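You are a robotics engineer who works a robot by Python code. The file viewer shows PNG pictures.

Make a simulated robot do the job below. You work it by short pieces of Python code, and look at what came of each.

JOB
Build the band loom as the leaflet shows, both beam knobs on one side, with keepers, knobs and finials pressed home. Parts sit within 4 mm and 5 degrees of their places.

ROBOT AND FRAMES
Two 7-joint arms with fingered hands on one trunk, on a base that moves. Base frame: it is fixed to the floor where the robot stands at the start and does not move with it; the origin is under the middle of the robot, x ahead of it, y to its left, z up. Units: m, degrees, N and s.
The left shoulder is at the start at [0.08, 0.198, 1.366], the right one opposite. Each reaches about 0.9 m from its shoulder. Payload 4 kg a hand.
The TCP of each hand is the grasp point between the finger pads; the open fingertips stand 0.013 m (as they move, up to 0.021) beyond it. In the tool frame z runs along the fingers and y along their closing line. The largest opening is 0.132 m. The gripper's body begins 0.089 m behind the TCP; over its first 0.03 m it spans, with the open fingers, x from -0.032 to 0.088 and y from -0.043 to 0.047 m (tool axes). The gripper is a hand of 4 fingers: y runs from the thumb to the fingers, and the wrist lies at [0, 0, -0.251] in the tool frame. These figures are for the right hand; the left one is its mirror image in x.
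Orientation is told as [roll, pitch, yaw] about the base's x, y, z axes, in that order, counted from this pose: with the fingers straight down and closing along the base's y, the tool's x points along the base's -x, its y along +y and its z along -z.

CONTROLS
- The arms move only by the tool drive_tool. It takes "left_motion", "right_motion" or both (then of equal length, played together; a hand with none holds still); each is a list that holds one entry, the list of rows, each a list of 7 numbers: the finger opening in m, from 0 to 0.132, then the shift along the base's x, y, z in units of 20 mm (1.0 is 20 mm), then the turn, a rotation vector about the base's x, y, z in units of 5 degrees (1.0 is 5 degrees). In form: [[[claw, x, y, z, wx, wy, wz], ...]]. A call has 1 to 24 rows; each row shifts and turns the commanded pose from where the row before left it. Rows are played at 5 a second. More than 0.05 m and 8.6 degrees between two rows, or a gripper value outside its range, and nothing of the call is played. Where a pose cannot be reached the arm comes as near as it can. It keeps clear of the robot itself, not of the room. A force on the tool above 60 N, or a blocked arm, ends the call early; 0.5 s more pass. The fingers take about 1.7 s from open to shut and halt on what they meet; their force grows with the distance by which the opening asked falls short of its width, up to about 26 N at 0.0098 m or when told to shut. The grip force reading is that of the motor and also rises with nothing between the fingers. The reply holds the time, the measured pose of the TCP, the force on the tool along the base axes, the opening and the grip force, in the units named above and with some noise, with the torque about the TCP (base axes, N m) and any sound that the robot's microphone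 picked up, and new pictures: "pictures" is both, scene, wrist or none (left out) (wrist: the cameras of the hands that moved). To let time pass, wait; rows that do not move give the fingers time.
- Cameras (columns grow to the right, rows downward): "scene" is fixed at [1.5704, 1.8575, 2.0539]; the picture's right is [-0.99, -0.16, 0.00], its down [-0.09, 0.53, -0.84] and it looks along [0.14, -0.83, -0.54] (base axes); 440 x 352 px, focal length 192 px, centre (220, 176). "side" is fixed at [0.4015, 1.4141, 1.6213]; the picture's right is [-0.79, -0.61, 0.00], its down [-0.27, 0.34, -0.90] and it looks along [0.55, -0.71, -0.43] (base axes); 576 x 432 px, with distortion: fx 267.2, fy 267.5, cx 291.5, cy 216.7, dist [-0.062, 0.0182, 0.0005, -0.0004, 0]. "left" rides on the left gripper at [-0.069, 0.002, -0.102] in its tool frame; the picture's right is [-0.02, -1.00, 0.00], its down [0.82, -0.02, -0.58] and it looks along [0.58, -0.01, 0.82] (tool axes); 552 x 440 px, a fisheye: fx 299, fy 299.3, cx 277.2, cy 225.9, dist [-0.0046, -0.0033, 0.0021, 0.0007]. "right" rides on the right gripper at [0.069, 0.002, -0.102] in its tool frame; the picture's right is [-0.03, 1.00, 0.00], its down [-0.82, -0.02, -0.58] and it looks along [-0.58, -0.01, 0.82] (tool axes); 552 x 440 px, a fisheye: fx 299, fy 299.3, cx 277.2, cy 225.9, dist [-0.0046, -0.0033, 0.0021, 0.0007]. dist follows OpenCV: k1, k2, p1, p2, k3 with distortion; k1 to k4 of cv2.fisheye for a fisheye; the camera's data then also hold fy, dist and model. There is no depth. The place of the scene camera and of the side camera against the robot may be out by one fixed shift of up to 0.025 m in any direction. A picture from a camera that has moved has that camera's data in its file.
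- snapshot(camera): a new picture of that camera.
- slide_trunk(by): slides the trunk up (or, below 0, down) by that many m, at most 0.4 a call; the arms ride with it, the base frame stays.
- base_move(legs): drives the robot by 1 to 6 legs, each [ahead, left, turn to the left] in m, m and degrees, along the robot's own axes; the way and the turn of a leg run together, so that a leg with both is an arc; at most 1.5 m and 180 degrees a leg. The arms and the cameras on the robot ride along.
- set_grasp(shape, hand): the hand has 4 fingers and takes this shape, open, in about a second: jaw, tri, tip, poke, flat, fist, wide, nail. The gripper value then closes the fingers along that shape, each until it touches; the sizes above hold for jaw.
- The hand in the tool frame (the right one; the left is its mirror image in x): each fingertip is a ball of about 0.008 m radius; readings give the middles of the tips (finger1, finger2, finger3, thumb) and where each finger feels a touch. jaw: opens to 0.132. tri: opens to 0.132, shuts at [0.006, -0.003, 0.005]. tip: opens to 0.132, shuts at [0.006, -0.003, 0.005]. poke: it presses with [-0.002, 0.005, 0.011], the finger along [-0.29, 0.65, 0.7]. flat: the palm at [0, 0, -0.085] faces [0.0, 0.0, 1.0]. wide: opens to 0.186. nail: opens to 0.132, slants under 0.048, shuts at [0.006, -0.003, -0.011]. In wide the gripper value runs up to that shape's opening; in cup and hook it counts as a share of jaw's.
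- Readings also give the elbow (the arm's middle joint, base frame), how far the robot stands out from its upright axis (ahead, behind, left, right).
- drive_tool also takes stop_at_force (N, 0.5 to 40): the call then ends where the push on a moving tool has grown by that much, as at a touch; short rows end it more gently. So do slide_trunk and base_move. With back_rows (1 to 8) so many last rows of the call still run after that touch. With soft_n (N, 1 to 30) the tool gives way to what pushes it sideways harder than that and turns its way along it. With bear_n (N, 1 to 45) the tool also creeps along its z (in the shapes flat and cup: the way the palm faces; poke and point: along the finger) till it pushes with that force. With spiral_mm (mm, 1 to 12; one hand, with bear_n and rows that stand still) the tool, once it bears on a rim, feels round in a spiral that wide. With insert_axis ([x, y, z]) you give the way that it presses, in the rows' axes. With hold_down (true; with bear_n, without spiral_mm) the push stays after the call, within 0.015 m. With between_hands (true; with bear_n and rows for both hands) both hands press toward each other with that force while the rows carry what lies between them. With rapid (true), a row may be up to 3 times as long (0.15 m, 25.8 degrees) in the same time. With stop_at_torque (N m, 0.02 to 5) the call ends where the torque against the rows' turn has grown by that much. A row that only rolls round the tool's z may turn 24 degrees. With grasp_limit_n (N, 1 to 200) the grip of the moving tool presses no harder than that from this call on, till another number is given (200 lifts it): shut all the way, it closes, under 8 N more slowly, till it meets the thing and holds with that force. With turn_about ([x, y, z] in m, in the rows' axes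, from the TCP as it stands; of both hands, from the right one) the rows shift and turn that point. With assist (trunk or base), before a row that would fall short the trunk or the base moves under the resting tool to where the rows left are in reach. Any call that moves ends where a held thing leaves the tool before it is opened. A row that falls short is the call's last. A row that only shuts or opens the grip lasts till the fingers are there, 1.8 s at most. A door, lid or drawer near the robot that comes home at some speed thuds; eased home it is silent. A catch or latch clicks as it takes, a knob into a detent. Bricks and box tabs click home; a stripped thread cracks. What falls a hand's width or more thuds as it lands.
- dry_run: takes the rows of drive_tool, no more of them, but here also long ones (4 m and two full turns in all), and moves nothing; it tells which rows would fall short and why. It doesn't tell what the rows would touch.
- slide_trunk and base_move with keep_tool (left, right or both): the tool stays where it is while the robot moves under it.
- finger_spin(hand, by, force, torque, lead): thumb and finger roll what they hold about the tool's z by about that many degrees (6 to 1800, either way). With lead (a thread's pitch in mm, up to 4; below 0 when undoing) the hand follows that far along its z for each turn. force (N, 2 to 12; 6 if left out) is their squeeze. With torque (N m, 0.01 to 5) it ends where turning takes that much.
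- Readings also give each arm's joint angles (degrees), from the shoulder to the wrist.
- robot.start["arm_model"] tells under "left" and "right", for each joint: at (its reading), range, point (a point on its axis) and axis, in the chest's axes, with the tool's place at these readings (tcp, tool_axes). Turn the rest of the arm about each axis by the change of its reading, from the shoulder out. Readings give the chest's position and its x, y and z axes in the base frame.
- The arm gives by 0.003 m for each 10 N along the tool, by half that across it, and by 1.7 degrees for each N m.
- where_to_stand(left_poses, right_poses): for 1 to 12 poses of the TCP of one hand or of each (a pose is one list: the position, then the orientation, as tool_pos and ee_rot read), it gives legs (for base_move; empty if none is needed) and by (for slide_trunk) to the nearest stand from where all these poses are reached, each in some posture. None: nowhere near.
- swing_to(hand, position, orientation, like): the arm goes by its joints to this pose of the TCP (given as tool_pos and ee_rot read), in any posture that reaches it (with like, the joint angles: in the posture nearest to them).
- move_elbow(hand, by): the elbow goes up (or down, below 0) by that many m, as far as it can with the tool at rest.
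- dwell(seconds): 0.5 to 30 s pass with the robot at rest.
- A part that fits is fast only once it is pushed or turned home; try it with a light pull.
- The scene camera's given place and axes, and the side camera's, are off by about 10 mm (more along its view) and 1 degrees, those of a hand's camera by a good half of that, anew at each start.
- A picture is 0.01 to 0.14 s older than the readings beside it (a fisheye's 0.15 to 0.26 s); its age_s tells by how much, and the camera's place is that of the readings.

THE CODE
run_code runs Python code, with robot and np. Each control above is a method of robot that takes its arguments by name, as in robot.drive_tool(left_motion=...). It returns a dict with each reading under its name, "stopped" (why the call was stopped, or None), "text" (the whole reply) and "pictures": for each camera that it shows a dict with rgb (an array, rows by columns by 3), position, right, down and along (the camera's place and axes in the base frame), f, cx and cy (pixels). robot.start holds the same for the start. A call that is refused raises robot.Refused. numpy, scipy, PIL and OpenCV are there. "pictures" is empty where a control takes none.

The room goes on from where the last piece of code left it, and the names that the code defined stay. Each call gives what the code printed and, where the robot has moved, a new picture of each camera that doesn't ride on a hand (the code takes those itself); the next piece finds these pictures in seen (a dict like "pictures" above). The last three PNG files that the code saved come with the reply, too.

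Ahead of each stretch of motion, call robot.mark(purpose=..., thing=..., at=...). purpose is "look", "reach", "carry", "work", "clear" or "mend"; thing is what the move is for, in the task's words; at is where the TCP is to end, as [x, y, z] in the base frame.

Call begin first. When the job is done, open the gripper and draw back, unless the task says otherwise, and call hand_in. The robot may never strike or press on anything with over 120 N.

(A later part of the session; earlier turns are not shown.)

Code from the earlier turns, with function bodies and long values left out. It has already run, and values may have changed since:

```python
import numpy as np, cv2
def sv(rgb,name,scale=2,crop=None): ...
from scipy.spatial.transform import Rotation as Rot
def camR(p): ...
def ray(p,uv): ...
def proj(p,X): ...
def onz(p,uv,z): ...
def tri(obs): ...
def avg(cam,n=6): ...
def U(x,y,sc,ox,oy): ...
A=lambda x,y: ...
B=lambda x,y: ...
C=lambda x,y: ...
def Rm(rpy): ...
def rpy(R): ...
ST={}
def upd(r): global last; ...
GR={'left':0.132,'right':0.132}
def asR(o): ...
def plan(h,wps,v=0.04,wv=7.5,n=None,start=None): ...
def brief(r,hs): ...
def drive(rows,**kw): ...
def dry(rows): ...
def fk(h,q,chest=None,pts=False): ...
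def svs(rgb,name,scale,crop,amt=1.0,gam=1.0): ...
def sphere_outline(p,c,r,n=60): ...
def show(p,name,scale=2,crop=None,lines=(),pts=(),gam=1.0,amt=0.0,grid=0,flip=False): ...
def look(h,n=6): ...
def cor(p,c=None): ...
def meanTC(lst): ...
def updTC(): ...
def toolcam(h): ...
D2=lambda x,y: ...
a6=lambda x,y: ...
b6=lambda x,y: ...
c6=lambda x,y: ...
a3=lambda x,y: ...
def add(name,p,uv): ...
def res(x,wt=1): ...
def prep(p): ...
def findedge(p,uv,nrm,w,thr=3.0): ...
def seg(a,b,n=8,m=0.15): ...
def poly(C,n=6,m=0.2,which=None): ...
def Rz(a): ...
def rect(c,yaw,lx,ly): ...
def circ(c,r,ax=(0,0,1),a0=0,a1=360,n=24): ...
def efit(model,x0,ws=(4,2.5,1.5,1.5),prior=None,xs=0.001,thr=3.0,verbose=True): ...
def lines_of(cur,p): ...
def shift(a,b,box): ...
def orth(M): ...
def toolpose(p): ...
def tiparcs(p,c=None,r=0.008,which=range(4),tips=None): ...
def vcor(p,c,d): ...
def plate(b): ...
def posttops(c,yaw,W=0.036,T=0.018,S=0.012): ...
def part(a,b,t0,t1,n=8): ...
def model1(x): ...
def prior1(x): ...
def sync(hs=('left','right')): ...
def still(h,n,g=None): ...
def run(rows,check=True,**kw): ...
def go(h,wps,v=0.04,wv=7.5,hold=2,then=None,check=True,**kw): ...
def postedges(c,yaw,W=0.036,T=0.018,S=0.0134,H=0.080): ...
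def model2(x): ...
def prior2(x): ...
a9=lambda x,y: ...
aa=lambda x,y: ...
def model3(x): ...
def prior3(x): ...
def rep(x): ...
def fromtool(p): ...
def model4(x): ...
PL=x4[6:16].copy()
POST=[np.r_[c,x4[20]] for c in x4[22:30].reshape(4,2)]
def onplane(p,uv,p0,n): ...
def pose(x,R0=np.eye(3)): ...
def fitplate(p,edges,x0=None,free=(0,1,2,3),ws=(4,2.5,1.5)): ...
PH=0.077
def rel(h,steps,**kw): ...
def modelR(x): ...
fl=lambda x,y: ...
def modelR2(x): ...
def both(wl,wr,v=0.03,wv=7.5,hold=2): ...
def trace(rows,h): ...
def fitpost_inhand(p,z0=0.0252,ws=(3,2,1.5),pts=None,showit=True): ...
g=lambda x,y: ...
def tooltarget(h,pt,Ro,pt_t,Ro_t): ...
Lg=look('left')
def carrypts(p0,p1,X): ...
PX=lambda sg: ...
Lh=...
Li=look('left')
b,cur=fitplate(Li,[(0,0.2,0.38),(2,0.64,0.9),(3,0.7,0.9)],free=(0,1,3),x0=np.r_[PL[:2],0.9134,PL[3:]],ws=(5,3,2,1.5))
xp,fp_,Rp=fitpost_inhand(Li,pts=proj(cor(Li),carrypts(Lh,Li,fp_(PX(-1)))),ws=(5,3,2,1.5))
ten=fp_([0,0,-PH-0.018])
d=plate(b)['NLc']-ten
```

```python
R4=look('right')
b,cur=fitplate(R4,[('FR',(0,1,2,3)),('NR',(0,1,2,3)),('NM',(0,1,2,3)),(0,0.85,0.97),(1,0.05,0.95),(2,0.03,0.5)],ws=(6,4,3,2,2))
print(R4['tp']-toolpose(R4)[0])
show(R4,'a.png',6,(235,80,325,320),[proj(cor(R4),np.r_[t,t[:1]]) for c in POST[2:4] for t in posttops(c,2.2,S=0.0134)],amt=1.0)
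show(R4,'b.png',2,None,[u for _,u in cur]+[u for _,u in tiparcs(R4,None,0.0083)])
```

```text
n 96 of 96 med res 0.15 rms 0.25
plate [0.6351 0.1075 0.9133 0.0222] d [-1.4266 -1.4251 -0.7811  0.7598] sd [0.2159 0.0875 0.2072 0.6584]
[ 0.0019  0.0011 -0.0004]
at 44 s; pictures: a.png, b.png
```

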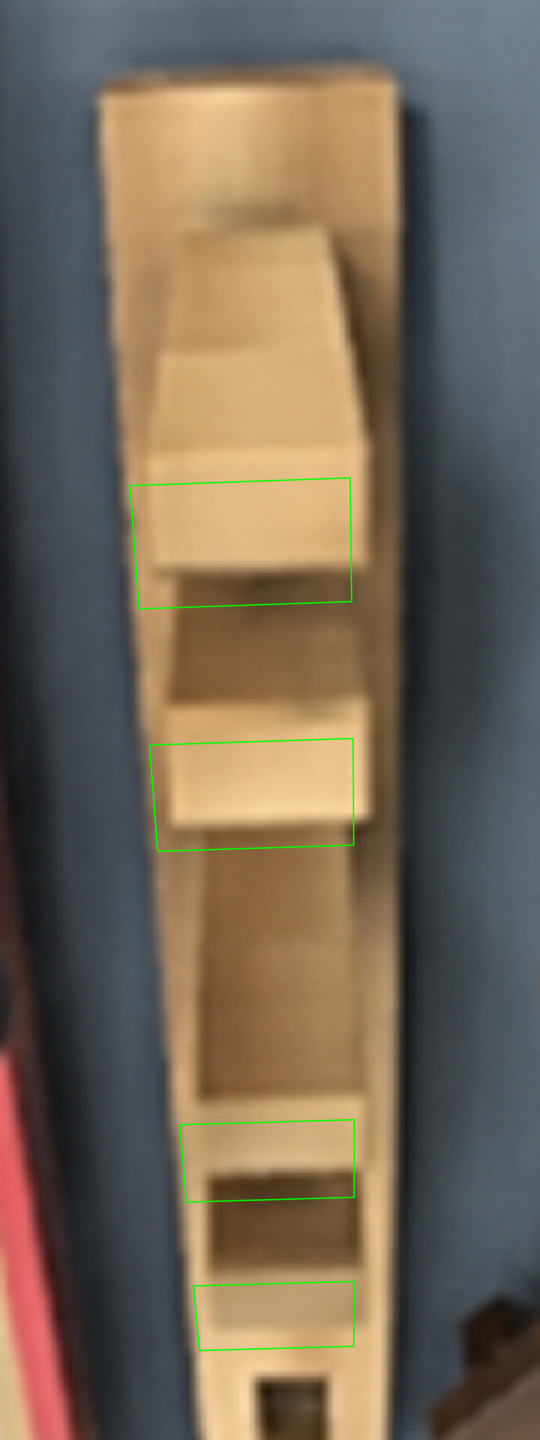

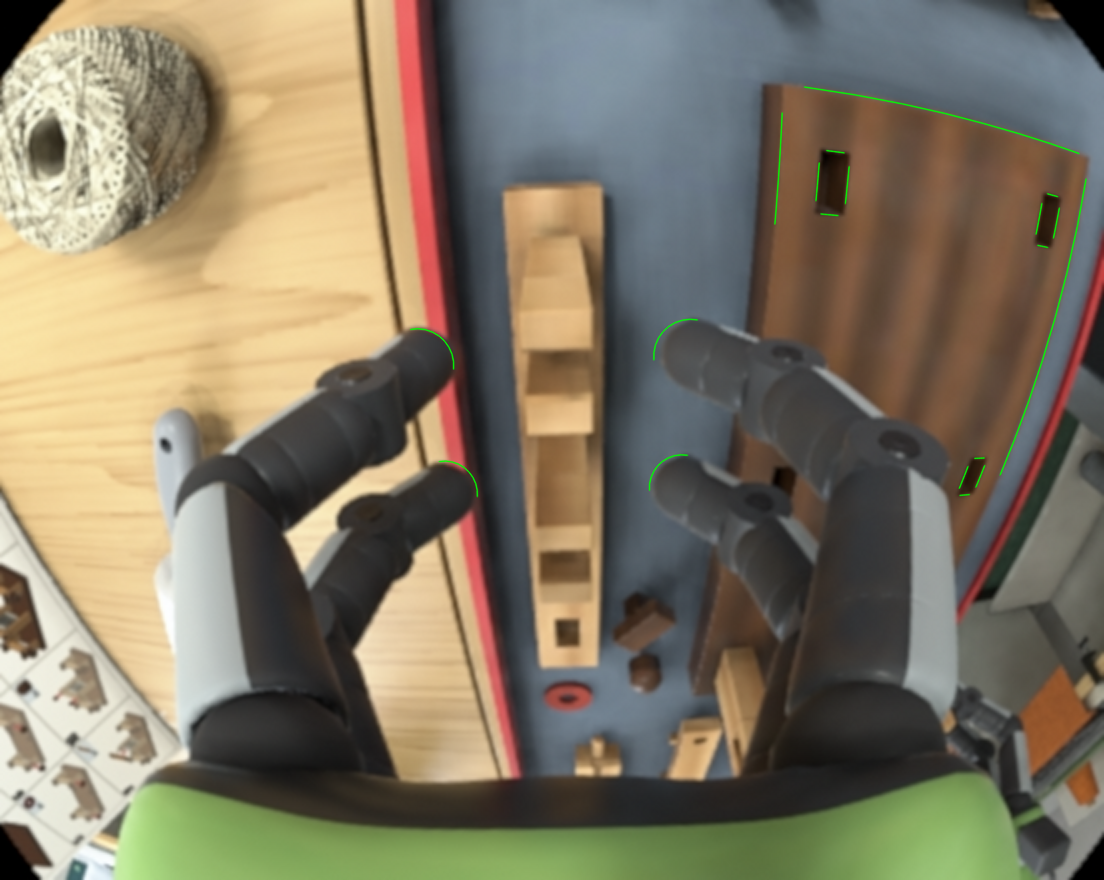

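```python
a=lambda x,y:U(x,y,6,235,80)
pp=onz(cor(R4),[a(148,455),a(368,447),a(171,826),a(372,820)],0.9858);print(pp,pp.mean(0))
P4=pp.mean(0)
robot.mark(purpose='reach',thing='third forked post (right hand); left hand lets go',at=[0.7989,0.034,0.951])
r=run({'left':still('left',1,0.042)},check=False)
p=ST['left']['p']; tg=P4+Rz(2.2)@[0,0.018,0]
wl=[(p+[0.001,0.002,0.035],),(p+[0.008,0.03,0.062],[0,0,-88]),([0.615,0.39,1.02],[0,0,-120]),([0.633,0.4637,0.965],[0,0,-141])]
wr=[([tg[0],tg[1],1.0],[0,0,92.2],0.04),([tg[0],tg[1],0.951],[0,0,92.2],0.036)]
r=run(both(wl,wr,v=0.03))
R5=look('right');Lj=look('left');show(R5,'r.png');show(Lj,'l.png')
```

```text
[[ 0.8091 -0.002   0.9858]
 [ 0.7912 -0.0028  0.9858]
 [ 0.808   0.0339  0.9858]
 [ 0.7896  0.0333  0.9858]] [0.7995 0.0156 0.9858]
t 45.2 stopped: None
  left p [0.5718, 0.2525, 0.9642] rot [1.3, -3.4, -80.4] F [-0.8, -1.0, 0.0] T [0.02, -0.04, -0.05] w 0.0416 gf 0.0 j [-5.9, -44.8, 86.1, 73.5, 62.8, -147.3, 76.3]
  > left_mean force: [-0.14, 0.03, 0.5]
  > right_mean force: [0.25, 0.02, -0.08]
  > left joints allow a turn about the tool's z of: [260.0, -100.0]
  > stops so far: 1
  cam-tool left [0.5717 0.2512 0.9651] [  1.38  -3.56 -80.34]
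DRY: left hand would fall short: row 3, 4 (row 3: joint 3, 6 at its end (1 is at the shoulder); short by 0.008 m and 2.0 degrees; another posture of the arm reaches the last pose; with assist the robot looks for a place from which the rows are in reach)
Traceback (most recent call last):
  File "code51", line 10, in <module>
    r=run(both(wl,wr,v=0.03))
  File "code28", line 10, in run
    if 'every row' not in t: print('DRY:',t); raise RuntimeError('not in reach')
                                              ^^^^^^^^^^^^^^^^^^^^^^^^^^^^^^^^^^
RuntimeError: not in reach
at 45 s; pictures: scene, side
```

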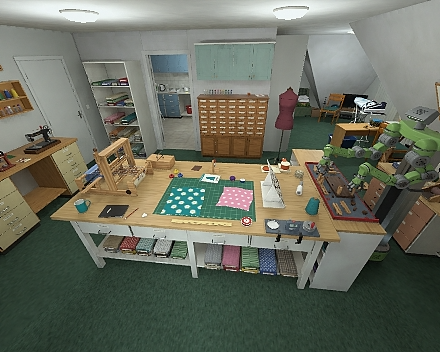

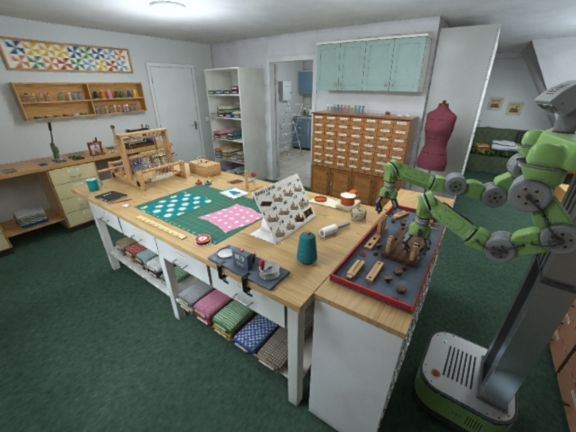

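```python
p=ST['left']['p']
wl=[(p+[0.0005,0.025,0.018],[0.5,-2,-84]),(p+[0.003,0.07,0.028],[0,0,-92]),([0.61,0.40,0.99],[0,0,-120]),([0.633,0.4637,0.96],[0,0,-141])]
r=run(both(wl,wr,v=0.03))
R5=look('right');Lj=look('left');show(R5,'r.png');show(Lj,'l.png')
```

```text
DRY: left hand would fall short: row 5 (row 5: the arm would meet the robot's body; short by 0.008 m and 2.0 degrees; another posture of the arm reaches the last pose; with assist the robot looks for a place from which the rows are in reach)
Traceback (most recent call last):
  File "code52", line 4, in <module>
    r=run(both(wl,wr,v=0.03))
  File "code28", line 10, in run
    if 'every row' not in t: print('DRY:',t); raise RuntimeError('not in reach')
                                              ^^^^^^^^^^^^^^^^^^^^^^^^^^^^^^^^^^
RuntimeError: not in reach
at 45 s; pictures: scene, side
```

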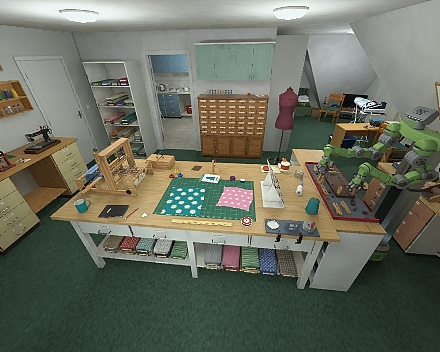

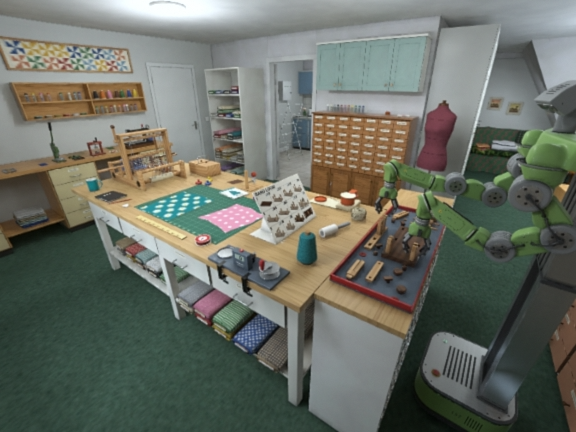

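```python
wl=[(p+[0.0005,0.025,0.018],[0.5,0,-84]),(p+[0.005,0.052,0.028],[0,2,-88]),([0.615,0.345,0.998],[0,1,-100]),([0.63,0.41,0.985],[0,0,-122]),([0.633,0.4637,0.96],[0,0,-141])]
r=run(both(wl,wr,v=0.03))
R5=look('right');Lj=look('left');show(R5,'r.png');show(Lj,'l.png')
```

```text
t 48.4 stopped: None
  left p [0.6329, 0.4654, 0.9597] rot [0.0, 0.0, -140.8] F [-0.4, -0.4, 0.8] T [0.0, 0.0, -0.01] w 0.0417 gf 0.0 j [23.8, -14.4, 71.8, 55.6, 60.2, -148.0, -14.7]
  right p [0.8017, 0.0351, 0.9516] rot [0.0, 0.0, 92.2] F [-0.3, 0.0, -0.7] T [0.03, 0.0, 0.01] w 0.036 gf 0.1 j [-13.5, 29.6, 47.7, 20.0, 139.1, 120.1, -29.4]
  > left_mean force: [-0.05, 0.11, 0.27]
  > right_mean force: [0.11, -0.06, 0.16]
  > left joints allow a turn about the tool's z of: [170.0, -200.0]
  > right joints allow a turn about the tool's z of: [210.0, -140.0]
  > stops so far: 1
  cam-tool left [0.6314 0.4668 0.9603] [   0.01   -0.01 -140.88]
  cam-tool right [0.7997 0.0348 0.9517] [ 0.13 -0.14 91.98]
at 48 s; pictures: scene, side, r.png, l.png
```

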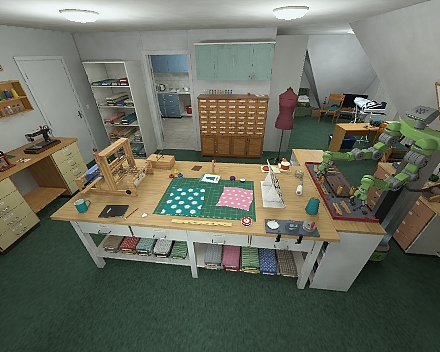

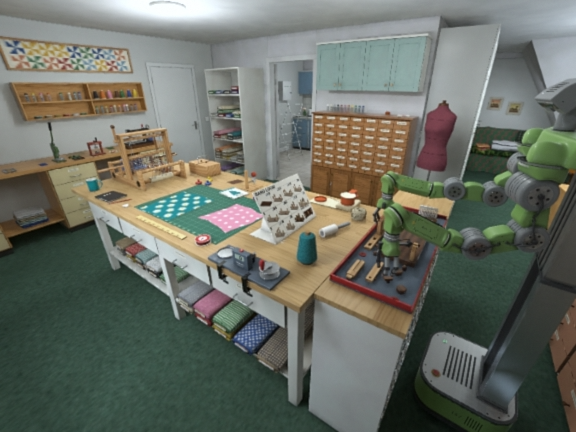

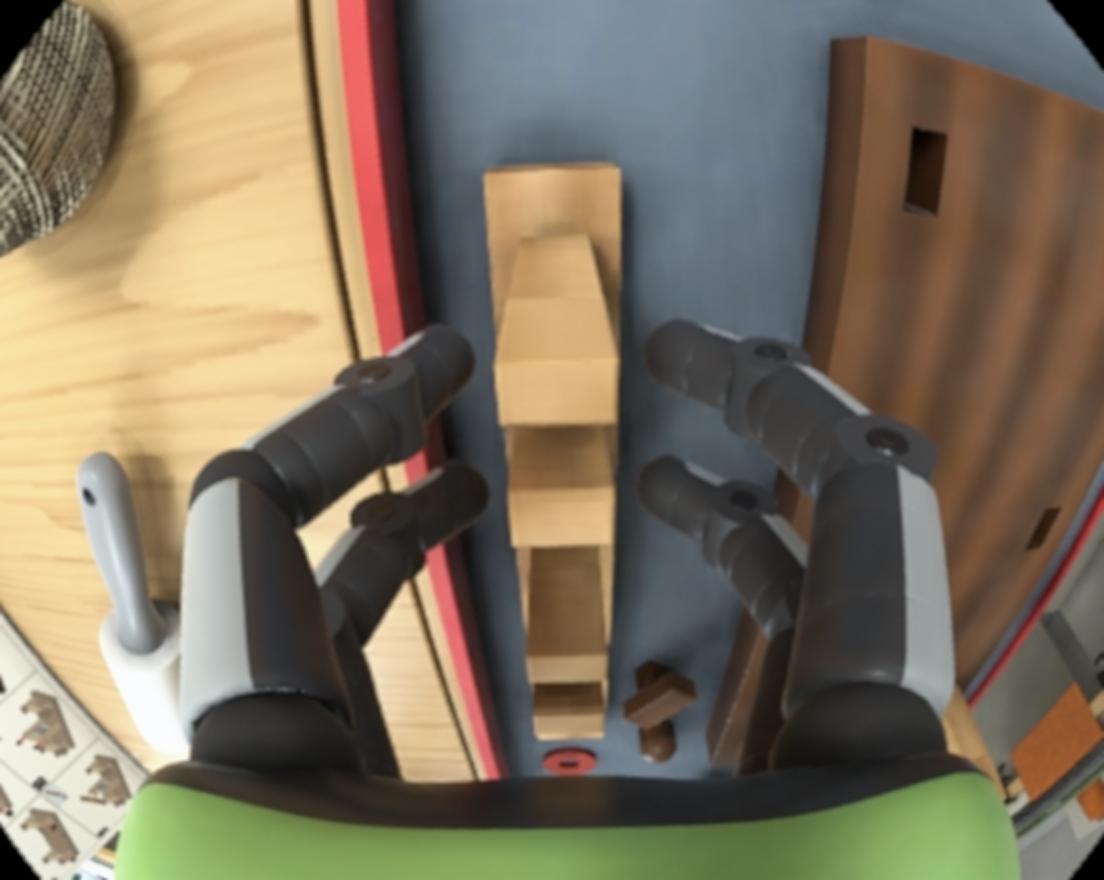

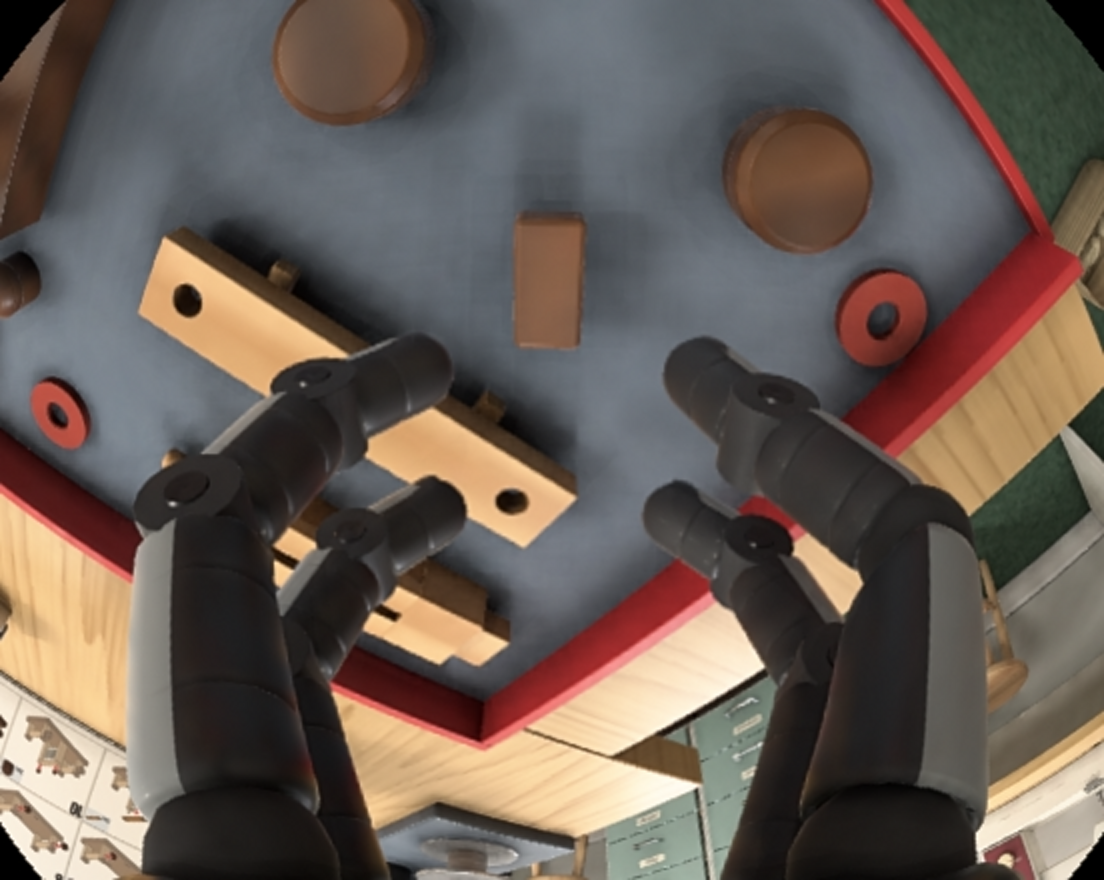

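```python
pp=onz(cor(R5),[D2(496,362),D2(619,358),D2(512,547),D2(613,544)],0.9858);print(pp,pp.mean(0),ST['right']['p']+ST['right']['R']@[0.018,0,0])
r=run({'right':still('right',1,0.0)},check=False);print(r['right_fingertips'])
robot.mark(purpose='carry',thing='third forked post',at=[0.6978,-0.0122,0.956])
p=ST['right']['p']
r=go('right',[(p+[0,0,0.025],),(p+[-0.015,-0.004,0.042],),([0.71,-0.009,0.993],),([0.6978,-0.0122,0.984],[0,0,92.2])],v=0.022,hold=3)
R6=look('right');show(R6,'r.png');show(R6,'b.png',6,(200,80,360,300),amt=1.0)
```

```text
[[ 0.8097 -0.002   0.9858]
 [ 0.7919 -0.0027  0.9858]
 [ 0.8088  0.0344  0.9858]
 [ 0.7907  0.0337  0.9858]] [0.8003 0.0158 0.9858] [0.8003 0.0168 0.9516]
t 49.9 stopped: None
  right p [0.8019, 0.0351, 0.9514] rot [0.1, 0.0, 92.2] F [0.0, -0.9, 0.0] T [0.03, 0.01, 0.03] w 0.0108 gf 4.6 j [-13.5, 29.7, 47.6, 20.0, 139.2, 120.1, -29.4]
  > left_mean force: [-0.07, -0.18, 0.16]
  > right_mean force: [0.05, 0.1, 0.16]
  > right_touch: [[0.0178, 0.0103, 0.0047], -, -, -]
  > right joints allow a turn about the tool's z of: [210.0, -140.0]
  > stops so far: 1
  cam-tool right [0.7999 0.0348 0.9515] [ 0.16 -0.14 91.97]
[[0.0177, 0.017, 0.0048], [-0.0178, 0.0067, 0.0059], [-0.0192, -0.0075, 0.0054], [0.0179, -0.0156, 0.0053]]
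t 52.4 stopped: None
  right p [0.6985, -0.0112, 0.983] rot [-0.2, 0.3, 92.4] F [0.3, -0.1, 0.1] T [0.02, 0.01, -0.01] w 0.0099 gf 26.1 j [-11.0, -7.9, 85.1, 29.2, 129.5, 134.7, -41.7]
  > left_mean force: [0.03, 0.14, -0.27]
  > right_mean force: [-0.15, 0.04, 0.04]
  > right_touch: [[0.0182, 0.01, 0.0035], -, -, [0.0185, -0.0078, 0.0033]]
  > right joints allow a turn about the tool's z of: [230.0, -130.0]
  > stops so far: 1
  cam-tool right [ 0.6974 -0.0118  0.983 ] [-0.25  0.27 92.42]
at 52 s; pictures: scene, side, r.png, b.png
```

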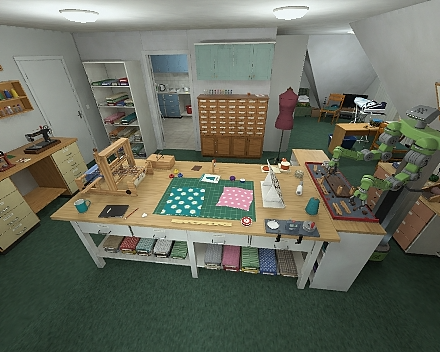

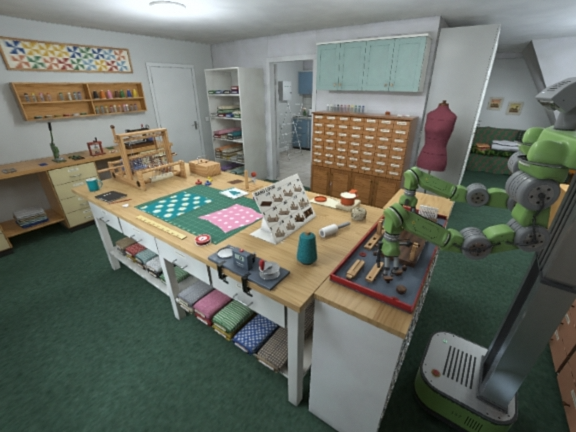

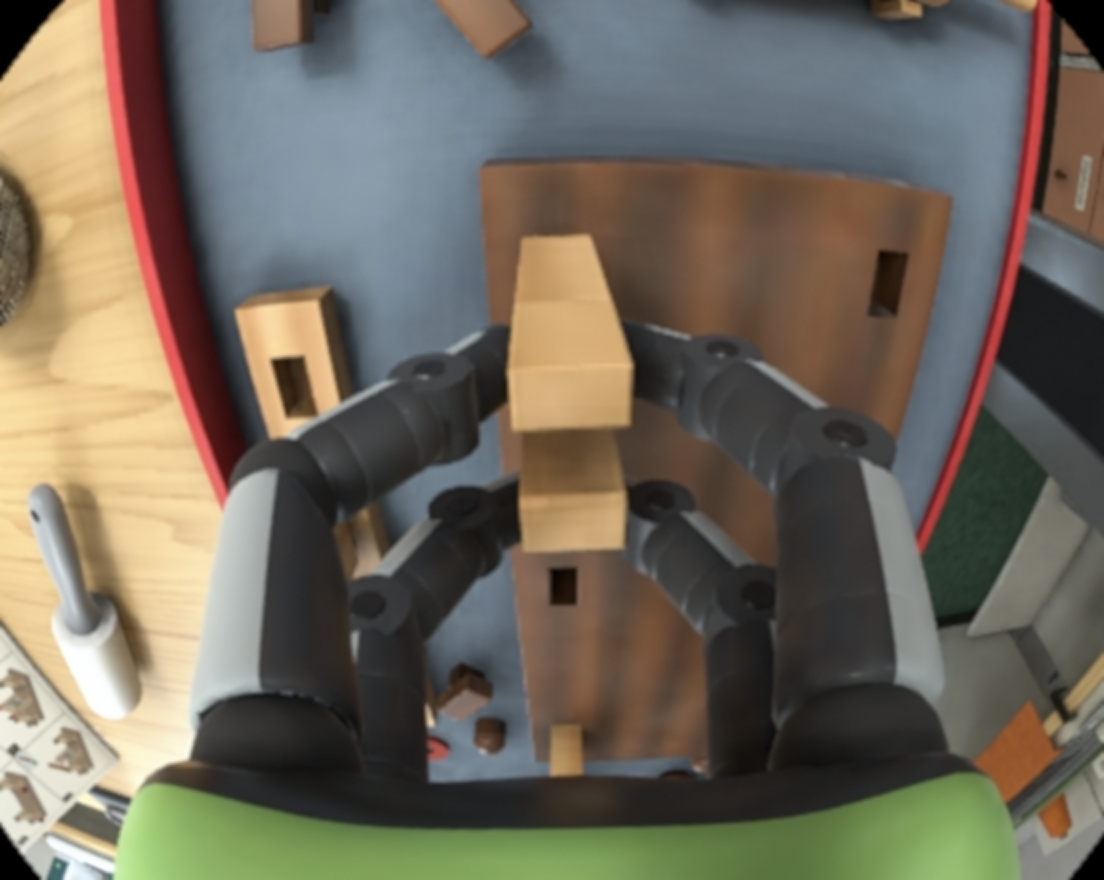

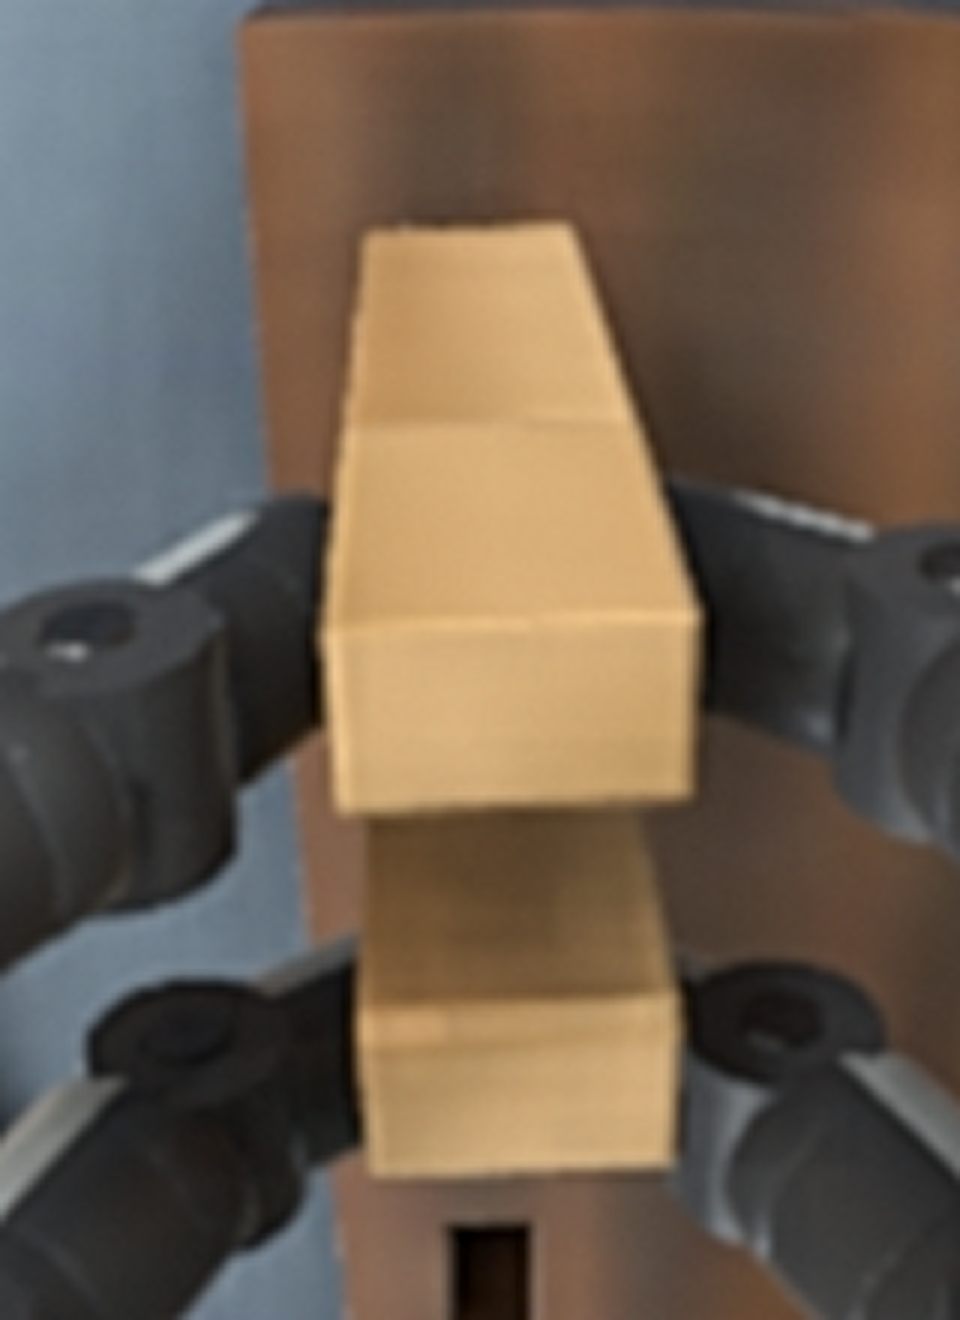

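```python
g=lambda x,y:U(x,y,6,200,80)
xp,fp_,Rp=fitpost_inhand(R6,z0=0.0345,pts=np.array([g(363,230),g(572,223),g(323,628),g(700,610),g(370,1176),g(677,1165)]),ws=(3,2,2))
b,cur=fitplate(R6,[('NR',(0,1,2,3)),('FM',(0,1,2,3)),(0,0.85,0.98),(0,0.3,0.5),(1,0.03,0.97),(2,0.02,0.2)],ws=(5,3,2,2))
ten=fp_([0,0,-PH-0.018]); d=plate(b)['FRc']-ten; print(d,plate(b)['FRc'])
```

```text
[ 0.   0.1 -0.  -0.1 -0.1 -0.3  0.1  0.2  0.2  0.3 -0.2 -0.2]
n 54 of 50 med res 0.16 rms 0.18
top [ 0.6961 -0.0303  1.0184] rot [-0.41 -1.58 -0.13] yaw0 2.42000327969005 sd [0.18 0.09 0.17] tenon [ 0.6987 -0.031   0.9234] tcp [ 0.6974 -0.0118  0.983 ]
n 80 of 80 med res 0.22 rms 0.37
plate [0.6362 0.108  0.9132 0.0196] d [-0.2945 -0.9512 -0.9164 -1.7775] sd [0.1162 0.1005 0.1524 0.4954]
[ 0.0003  0.001  -0.0102] [ 0.699  -0.03    0.9132]
at 52 s; pictures: a.png
```

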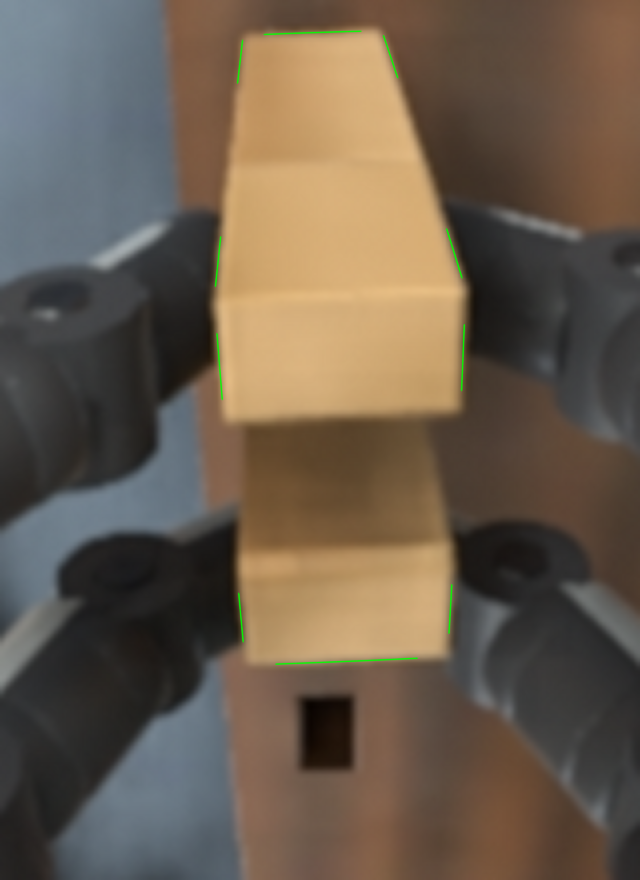

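```python
def lower(h,tgt,depth,step=0.0035,n0=2,f=4,dirn=(0,0,-1),**kw):
    """blend to tgt in n0 rows, then go along dirn by depth with a force stop"""
    dp=(tgt[0]-ST[h]['p'])/n0; dw=np.degrees(Rot.from_matrix(tgt[1]@ST[h]['R'].T).as_rotvec())/n0
    n=int(np.ceil(depth/step)); d=np.array(dirn)*depth/n
    return rel(h,[(*dp,dw)]*n0+[tuple(d)]*n,stop_at_force=f,**kw)
p0=ST['right']['p'].copy()
r=lower('right',tooltarget('right',ten,Rp,plate(b)['FRc']+[0,0,0.005],Rz(2.05)),0.026)
print(ST['right']['p']-p0)
R7=look('right')
xp,fp_,Rp=fitpost_inhand(R7,z0=0.0352,pts=proj(cor(R7),carrypts(R6,R7,fp_(PX(-1)))),ws=(5,3,2,2))
b,cur=fitplate(R7,[('NR',(0,1,2,3)),(0,0.9,0.98),(1,0.03,0.97),(2,0.02,0.2)],ws=(5,3,2,2))
ten=fp_([0,0,-PH-0.018]); d=plate(b)['FRc']-ten; print(d)
```

```text
t 55.2 stopped: stopped in row 10 (right hand): the force on the tool changed by as much as was asked; the commanded pose now lies on the row's line, as far along as the tool got
  right p [0.6992, -0.0124, 0.9567] rot [1.1, -0.2, 92.1] F [-0.1, 1.1, 1.2] T [-0.02, 0.01, 0.01] w 0.0099 gf 26.1 j [-10.5, -5.8, 79.7, 29.6, 132.2, 131.9, -39.6]
  > right_touch: [[0.0175, 0.01, 0.0045], -, -, [0.0177, -0.0079, 0.0034]]
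  > right joints allow a turn about the tool's z of: [230.0, -140.0]
  > stops so far: 1
  > stopped in row 10 (right hand): the force on the tool changed by as much as was asked; the commanded pose now lies on the row's line, as far along as the tool got
  cam-tool right [ 0.6993 -0.011   0.9567] [ 1.14 -0.22 91.99]
[ 0.0019  0.0008 -0.0263]
[ 0. -0.  0. -0. -0.  0. -0. -0. -0.  0. -0. -0.]
n 54 of 50 med res 0.12 rms 0.17
top [ 0.6988 -0.0299  0.9921] rot [ 0.3  0.1 -0.1] yaw0 1.987434331998287 sd [0.17 0.09 0.16] tenon [ 0.6987 -0.0294  0.8971] tcp [ 0.6993 -0.011   0.9567]
n 48 of 48 med res 0.07 rms 0.2
plate [0.6356 0.1087 0.913  0.02  ] d [-0.8961 -0.1803 -1.102  -1.4532] sd [0.2607 0.0973 0.1464 0.9472]
[-0.0002  0.0002  0.0159]
at 55 s; pictures: scene, side, a.png
```

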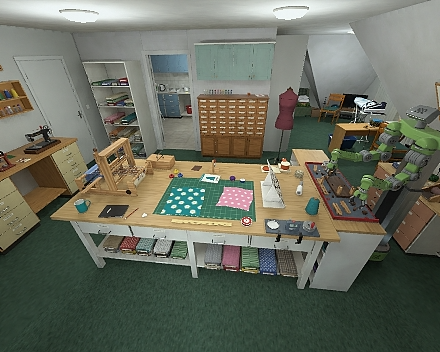

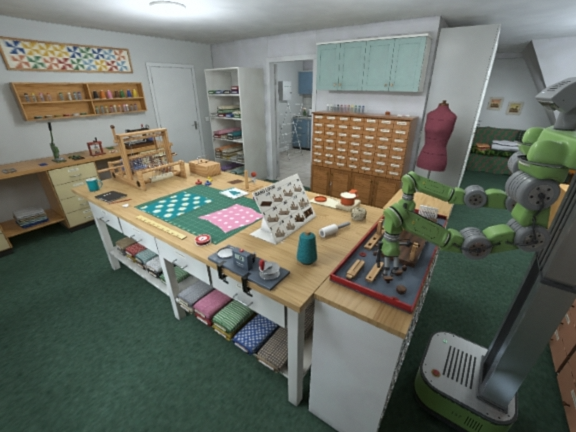

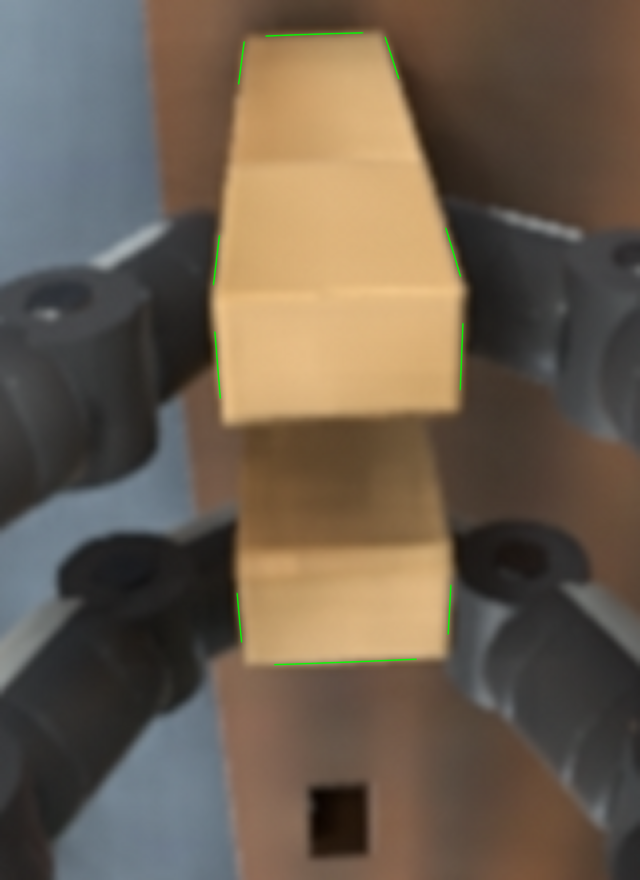

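```python
robot.mark(purpose='reach',thing='fourth forked post',at=[0.797,0.104,0.951])
p=ST['right']['p']
rows=still('right',1,0.04); GR['right']=0.04
rows+=plan('right',[(p+[0,0.012,0.028],),(p+[0.012,0.04,0.054],[0,0,92.2]),([0.775,0.092,1.016],),([0.797,0.1035,0.998],),([0.797,0.1035,0.951],[0,0,92.2],0.036)],v=0.027)+still('right',2,0.036)
r=run({'right':rows})
R8=look('right');show(R8,'r.png')
```

```text
t 59.5 stopped: None
  right p [0.797, 0.103, 0.95] rot [0.1, -0.1, 92.6] F [-0.3, -0.4, 0.0] T [-0.01, 0.0, 0.03] w 0.0355 gf 0.0 j [-20.1, 36.7, 37.6, 21.8, 140.3, 118.2, -22.3]
  > left_mean force: [0.22, 0.07, -0.16]
  > right_mean force: [0.3, 0.02, -0.1]
  > right joints allow a turn about the tool's z of: [200.0, -150.0]
  > stops so far: 1
  cam-tool right [0.7965 0.1025 0.9491] [ 0.15 -0.17 92.47]
at 59 s; pictures: scene, side, r.png
```

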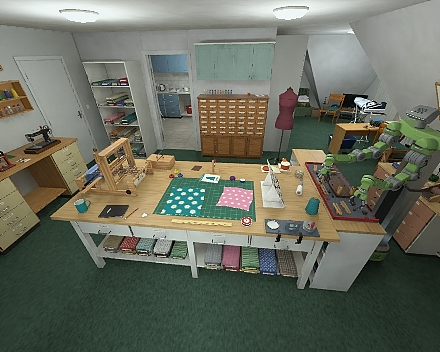

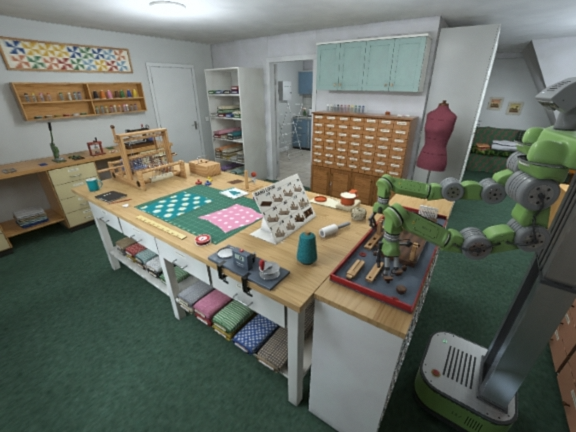

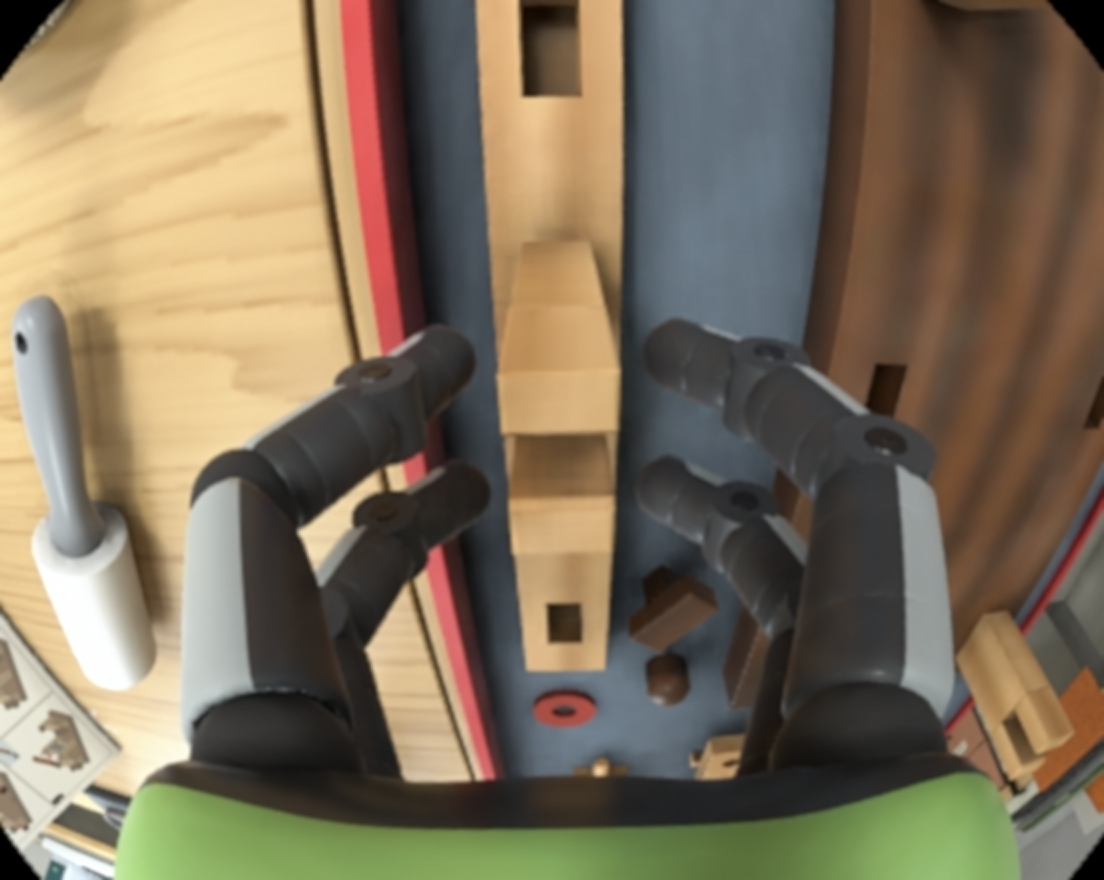

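```python
def grip(h,g=0.0,n=2,**kw):
    r=run({h:still(h,1+n,g)},check=False,**kw); print(r[h+'_fingertips']); return r
r=grip('right')
robot.mark(purpose='carry',thing='fourth forked post',at=[0.582,-0.016,0.954])
p=ST['right']['p']
r=go('right',[(p+[0,0,0.025],),(p+[-0.018,-0.003,0.042],),([0.67,0.072,0.993],),([0.605,0.02,0.99],),([0.582,-0.016,0.982],[0.8,0,92.1])],v=0.028,hold=3)
R9=look('right');show(R9,'r.png')
xp,fp_,Rp=fitpost_inhand(R9,z0=0.0372,pts=proj(cor(R9),carrypts(R7,R9,fp_(PX(-1)))+[0,0.001,0.002]),ws=(8,6,4,3,2,2))
```

```text
t 61.4 stopped: None
  right p [0.7972, 0.103, 0.9499] rot [0.1, -0.1, 92.6] F [-0.7, 0.4, 0.2] T [0.02, -0.01, 0.0] w 0.0103 gf 25.6 j [-20.1, 36.7, 37.6, 21.8, 140.3, 118.2, -22.3]
  > left_mean force: [-0.22, -0.07, -0.25]
  > right_mean force: [-0.04, 0.08, 0.11]
  > right_touch: [[0.0176, 0.0098, 0.0041], -, -, [0.0174, -0.0086, 0.0038]]
  > right joints allow a turn about the tool's z of: [200.0, -150.0]
  > stops so far: 1
  cam-tool right [0.7967 0.1025 0.949 ] [ 0.16 -0.18 92.46]
[[0.0178, 0.0137, 0.0046], [-0.0186, 0.0055, 0.0039], [-0.0179, -0.0039, 0.0036], [0.0187, -0.0136, 0.0036]]
t 64.7 stopped: None
  right p [0.5824, -0.0158, 0.9855] rot [0.7, -0.1, 92.1] F [-1.2, 0.2, 0.0] T [-0.01, 0.01, 0.0] w 0.0105 gf 25.3 j [-13.8, -40.2, 94.1, 59.5, 117.4, 151.2, -50.9]
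  > left_mean force: [0.08, -0.24, -0.36]
  > right_mean force: [-0.49, -0.27, -0.69]
  > right_touch: [[0.0171, 0.009, 0.0041], -, -, [0.0175, -0.0091, 0.0035]]
  > right joints allow a turn about the tool's z of: [230.0, -120.0]
  > stops so far: 1
  cam-tool right [ 0.5823 -0.0155  0.9848] [ 0.72 -0.06 91.96]
[ 0. -0.  0.  0.  0. -0.  0. -0. -0. -0. -0. -0.]
n 54 of 50 med res 0.18 rms 0.24
top [ 0.5833 -0.0317  1.021 ] rot [-1.51  0.99 -0.42] yaw0 1.964312974853172 sd [0.2  0.09 0.18] tenon [ 0.5817 -0.0342  0.926 ] tcp [ 0.5823 -0.0155  0.9848]
at 65 s; pictures: scene, side, r.png, a.png
```

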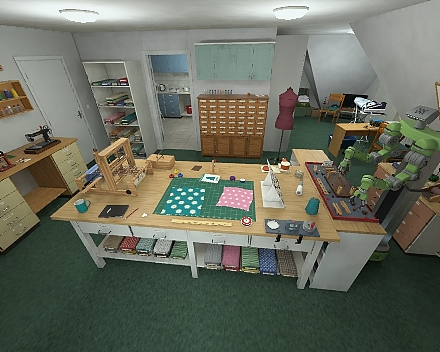

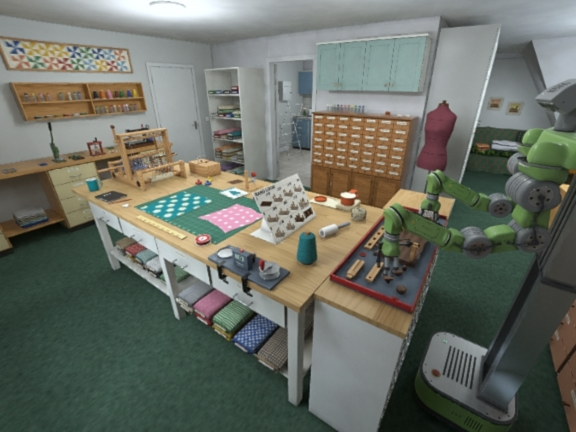

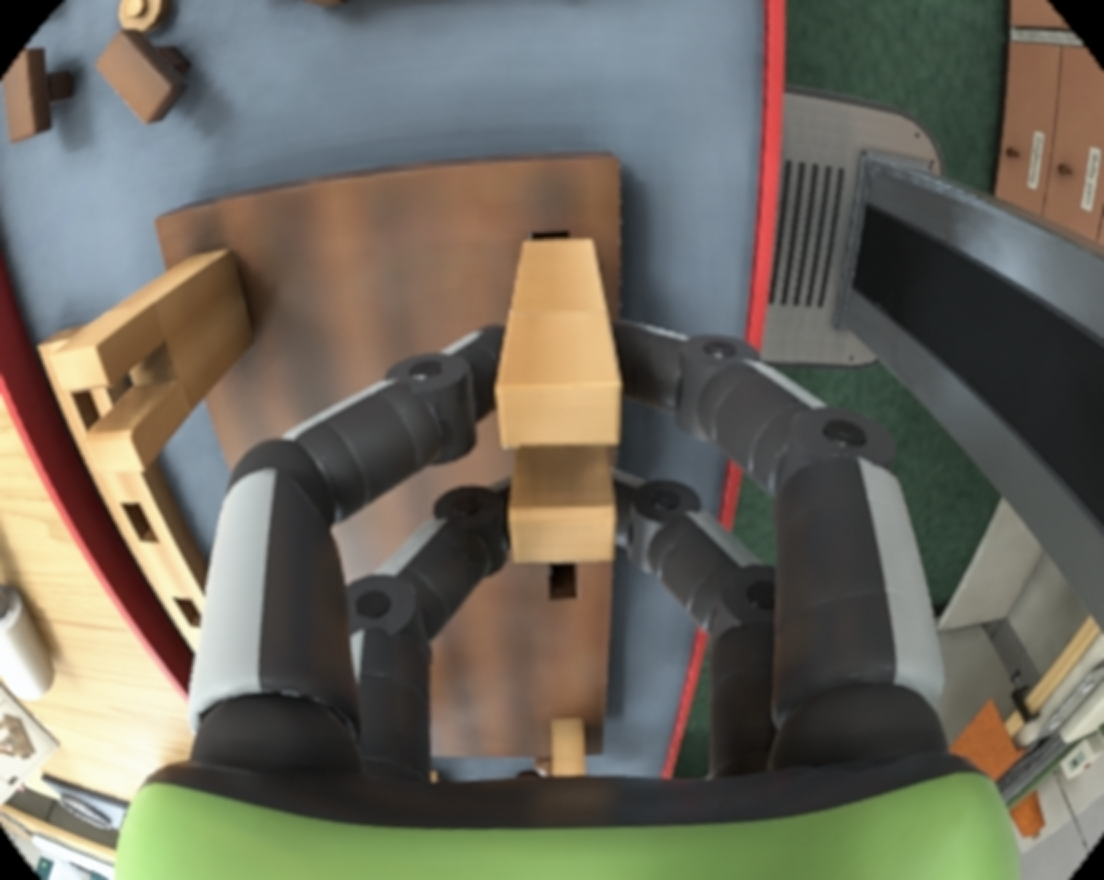

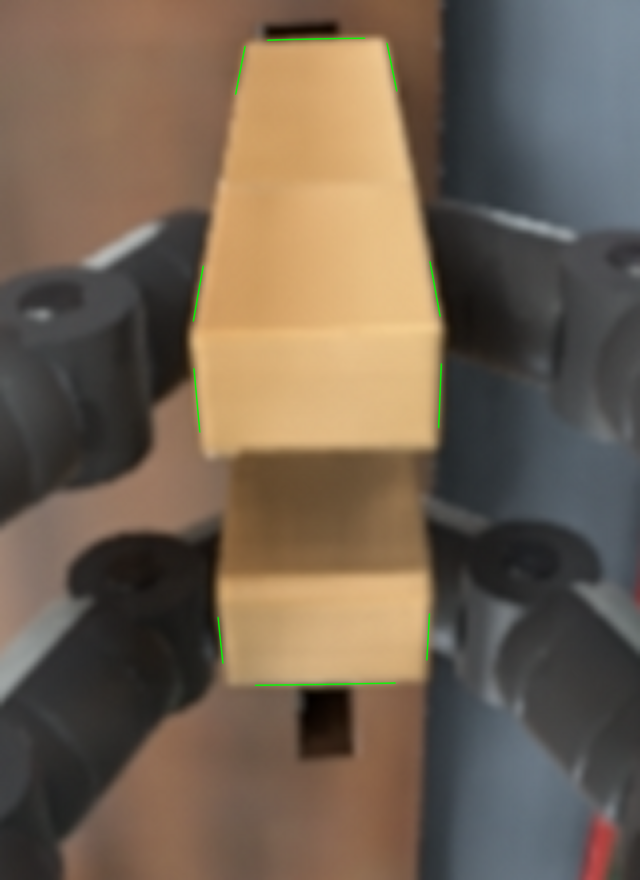

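```python
b,cur=fitplate(R9,[('NR',(1,)),('NM',(0,2,3)),(0,0.7,0.78),(0,0.96,0.99),(1,0.03,0.97),(2,0.02,0.17),(2,0.45,0.9)],ws=(5,3,2,2))
ten=fp_([0,0,-PH-0.018]); d=plate(b)['NRc']-ten; print(d,plate(b)['NRc'])
assert np.abs(d[:2]).max()<0.003
p0=ST['right']['p'].copy()
r=lower('right',tooltarget('right',ten,Rp,plate(b)['NRc']+[0,0,0.006],Rz(2.1)),0.027)
print(ST['right']['p']-p0)
Ra=look('right')
xp,fp_,Rp=fitpost_inhand(Ra,z0=0.0362,pts=proj(cor(Ra),carrypts(R9,Ra,fp_(PX(-1)))),ws=(5,3,2,2))
b,cur=fitplate(Ra,[('NM',(0,2,3)),(1,0.05,0.97),(2,0.02,0.1),(2,0.45,0.9)],ws=(5,3,2,2))
ten=fp_([0,0,-PH-0.018]); d=plate(b)['NRc']-ten; print(d)
```

```text
n 63 of 64 med res 0.18 rms 0.39
plate [0.637  0.1078 0.9129 0.0205] d [ 0.4989 -1.1029 -1.1952 -0.9318] sd [0.1143 0.1165 0.1686 0.5196]
[ 0.0024  0.     -0.0131] [ 0.5841 -0.0342  0.9129]
t 67.3 stopped: stopped in row 10 (right hand): the force on the tool changed by as much as was asked; the commanded pose now lies on the row's line, as far along as the tool got
  right p [0.5847, -0.0174, 0.9565] rot [-0.2, -1.3, 92.5] F [-0.5, 0.2, 0.0] T [0.01, 0.01, 0.01] w 0.0106 gf 26.0 j [-12.5, -38.2, 85.3, 65.9, 121.5, 147.7, -49.3]
  > right_touch: [[0.0181, 0.0089, 0.0042], -, -, [0.0177, -0.0091, 0.0044]]
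  > right joints allow a turn about the tool's z of: [230.0, -130.0]
  > stops so far: 1
  > stopped in row 10 (right hand): the force on the tool changed by as much as was asked; the commanded pose now lies on the row's line, as far along as the tool got
  cam-tool right [ 0.5836 -0.0182  0.9567] [-0.11 -1.38 92.52]
[ 0.0013 -0.0027 -0.0281]
[-0.  0.  0. -0. -0. -0. -0. -0.  0.  0.  0.  0.]
n 54 of 50 med res 0.11 rms 0.19
top [ 0.5842 -0.0354  0.9926] rot [ 0.21  0.49 -0.69] yaw0 2.522168544566526 sd [0.19 0.09 0.18] tenon [ 0.5834 -0.035   0.8976] tcp [ 0.5836 -0.0182  0.9567]
n 42 of 42 med res 0.19 rms 0.43
plate [0.6359 0.1075 0.9136 0.0212] d [-0.6453 -1.4571 -0.5133 -0.2237] sd [0.1167 0.1429 0.2749 0.5133]
[-0.0003  0.0004  0.0159]
at 67 s; pictures: scene, side, a.png
```

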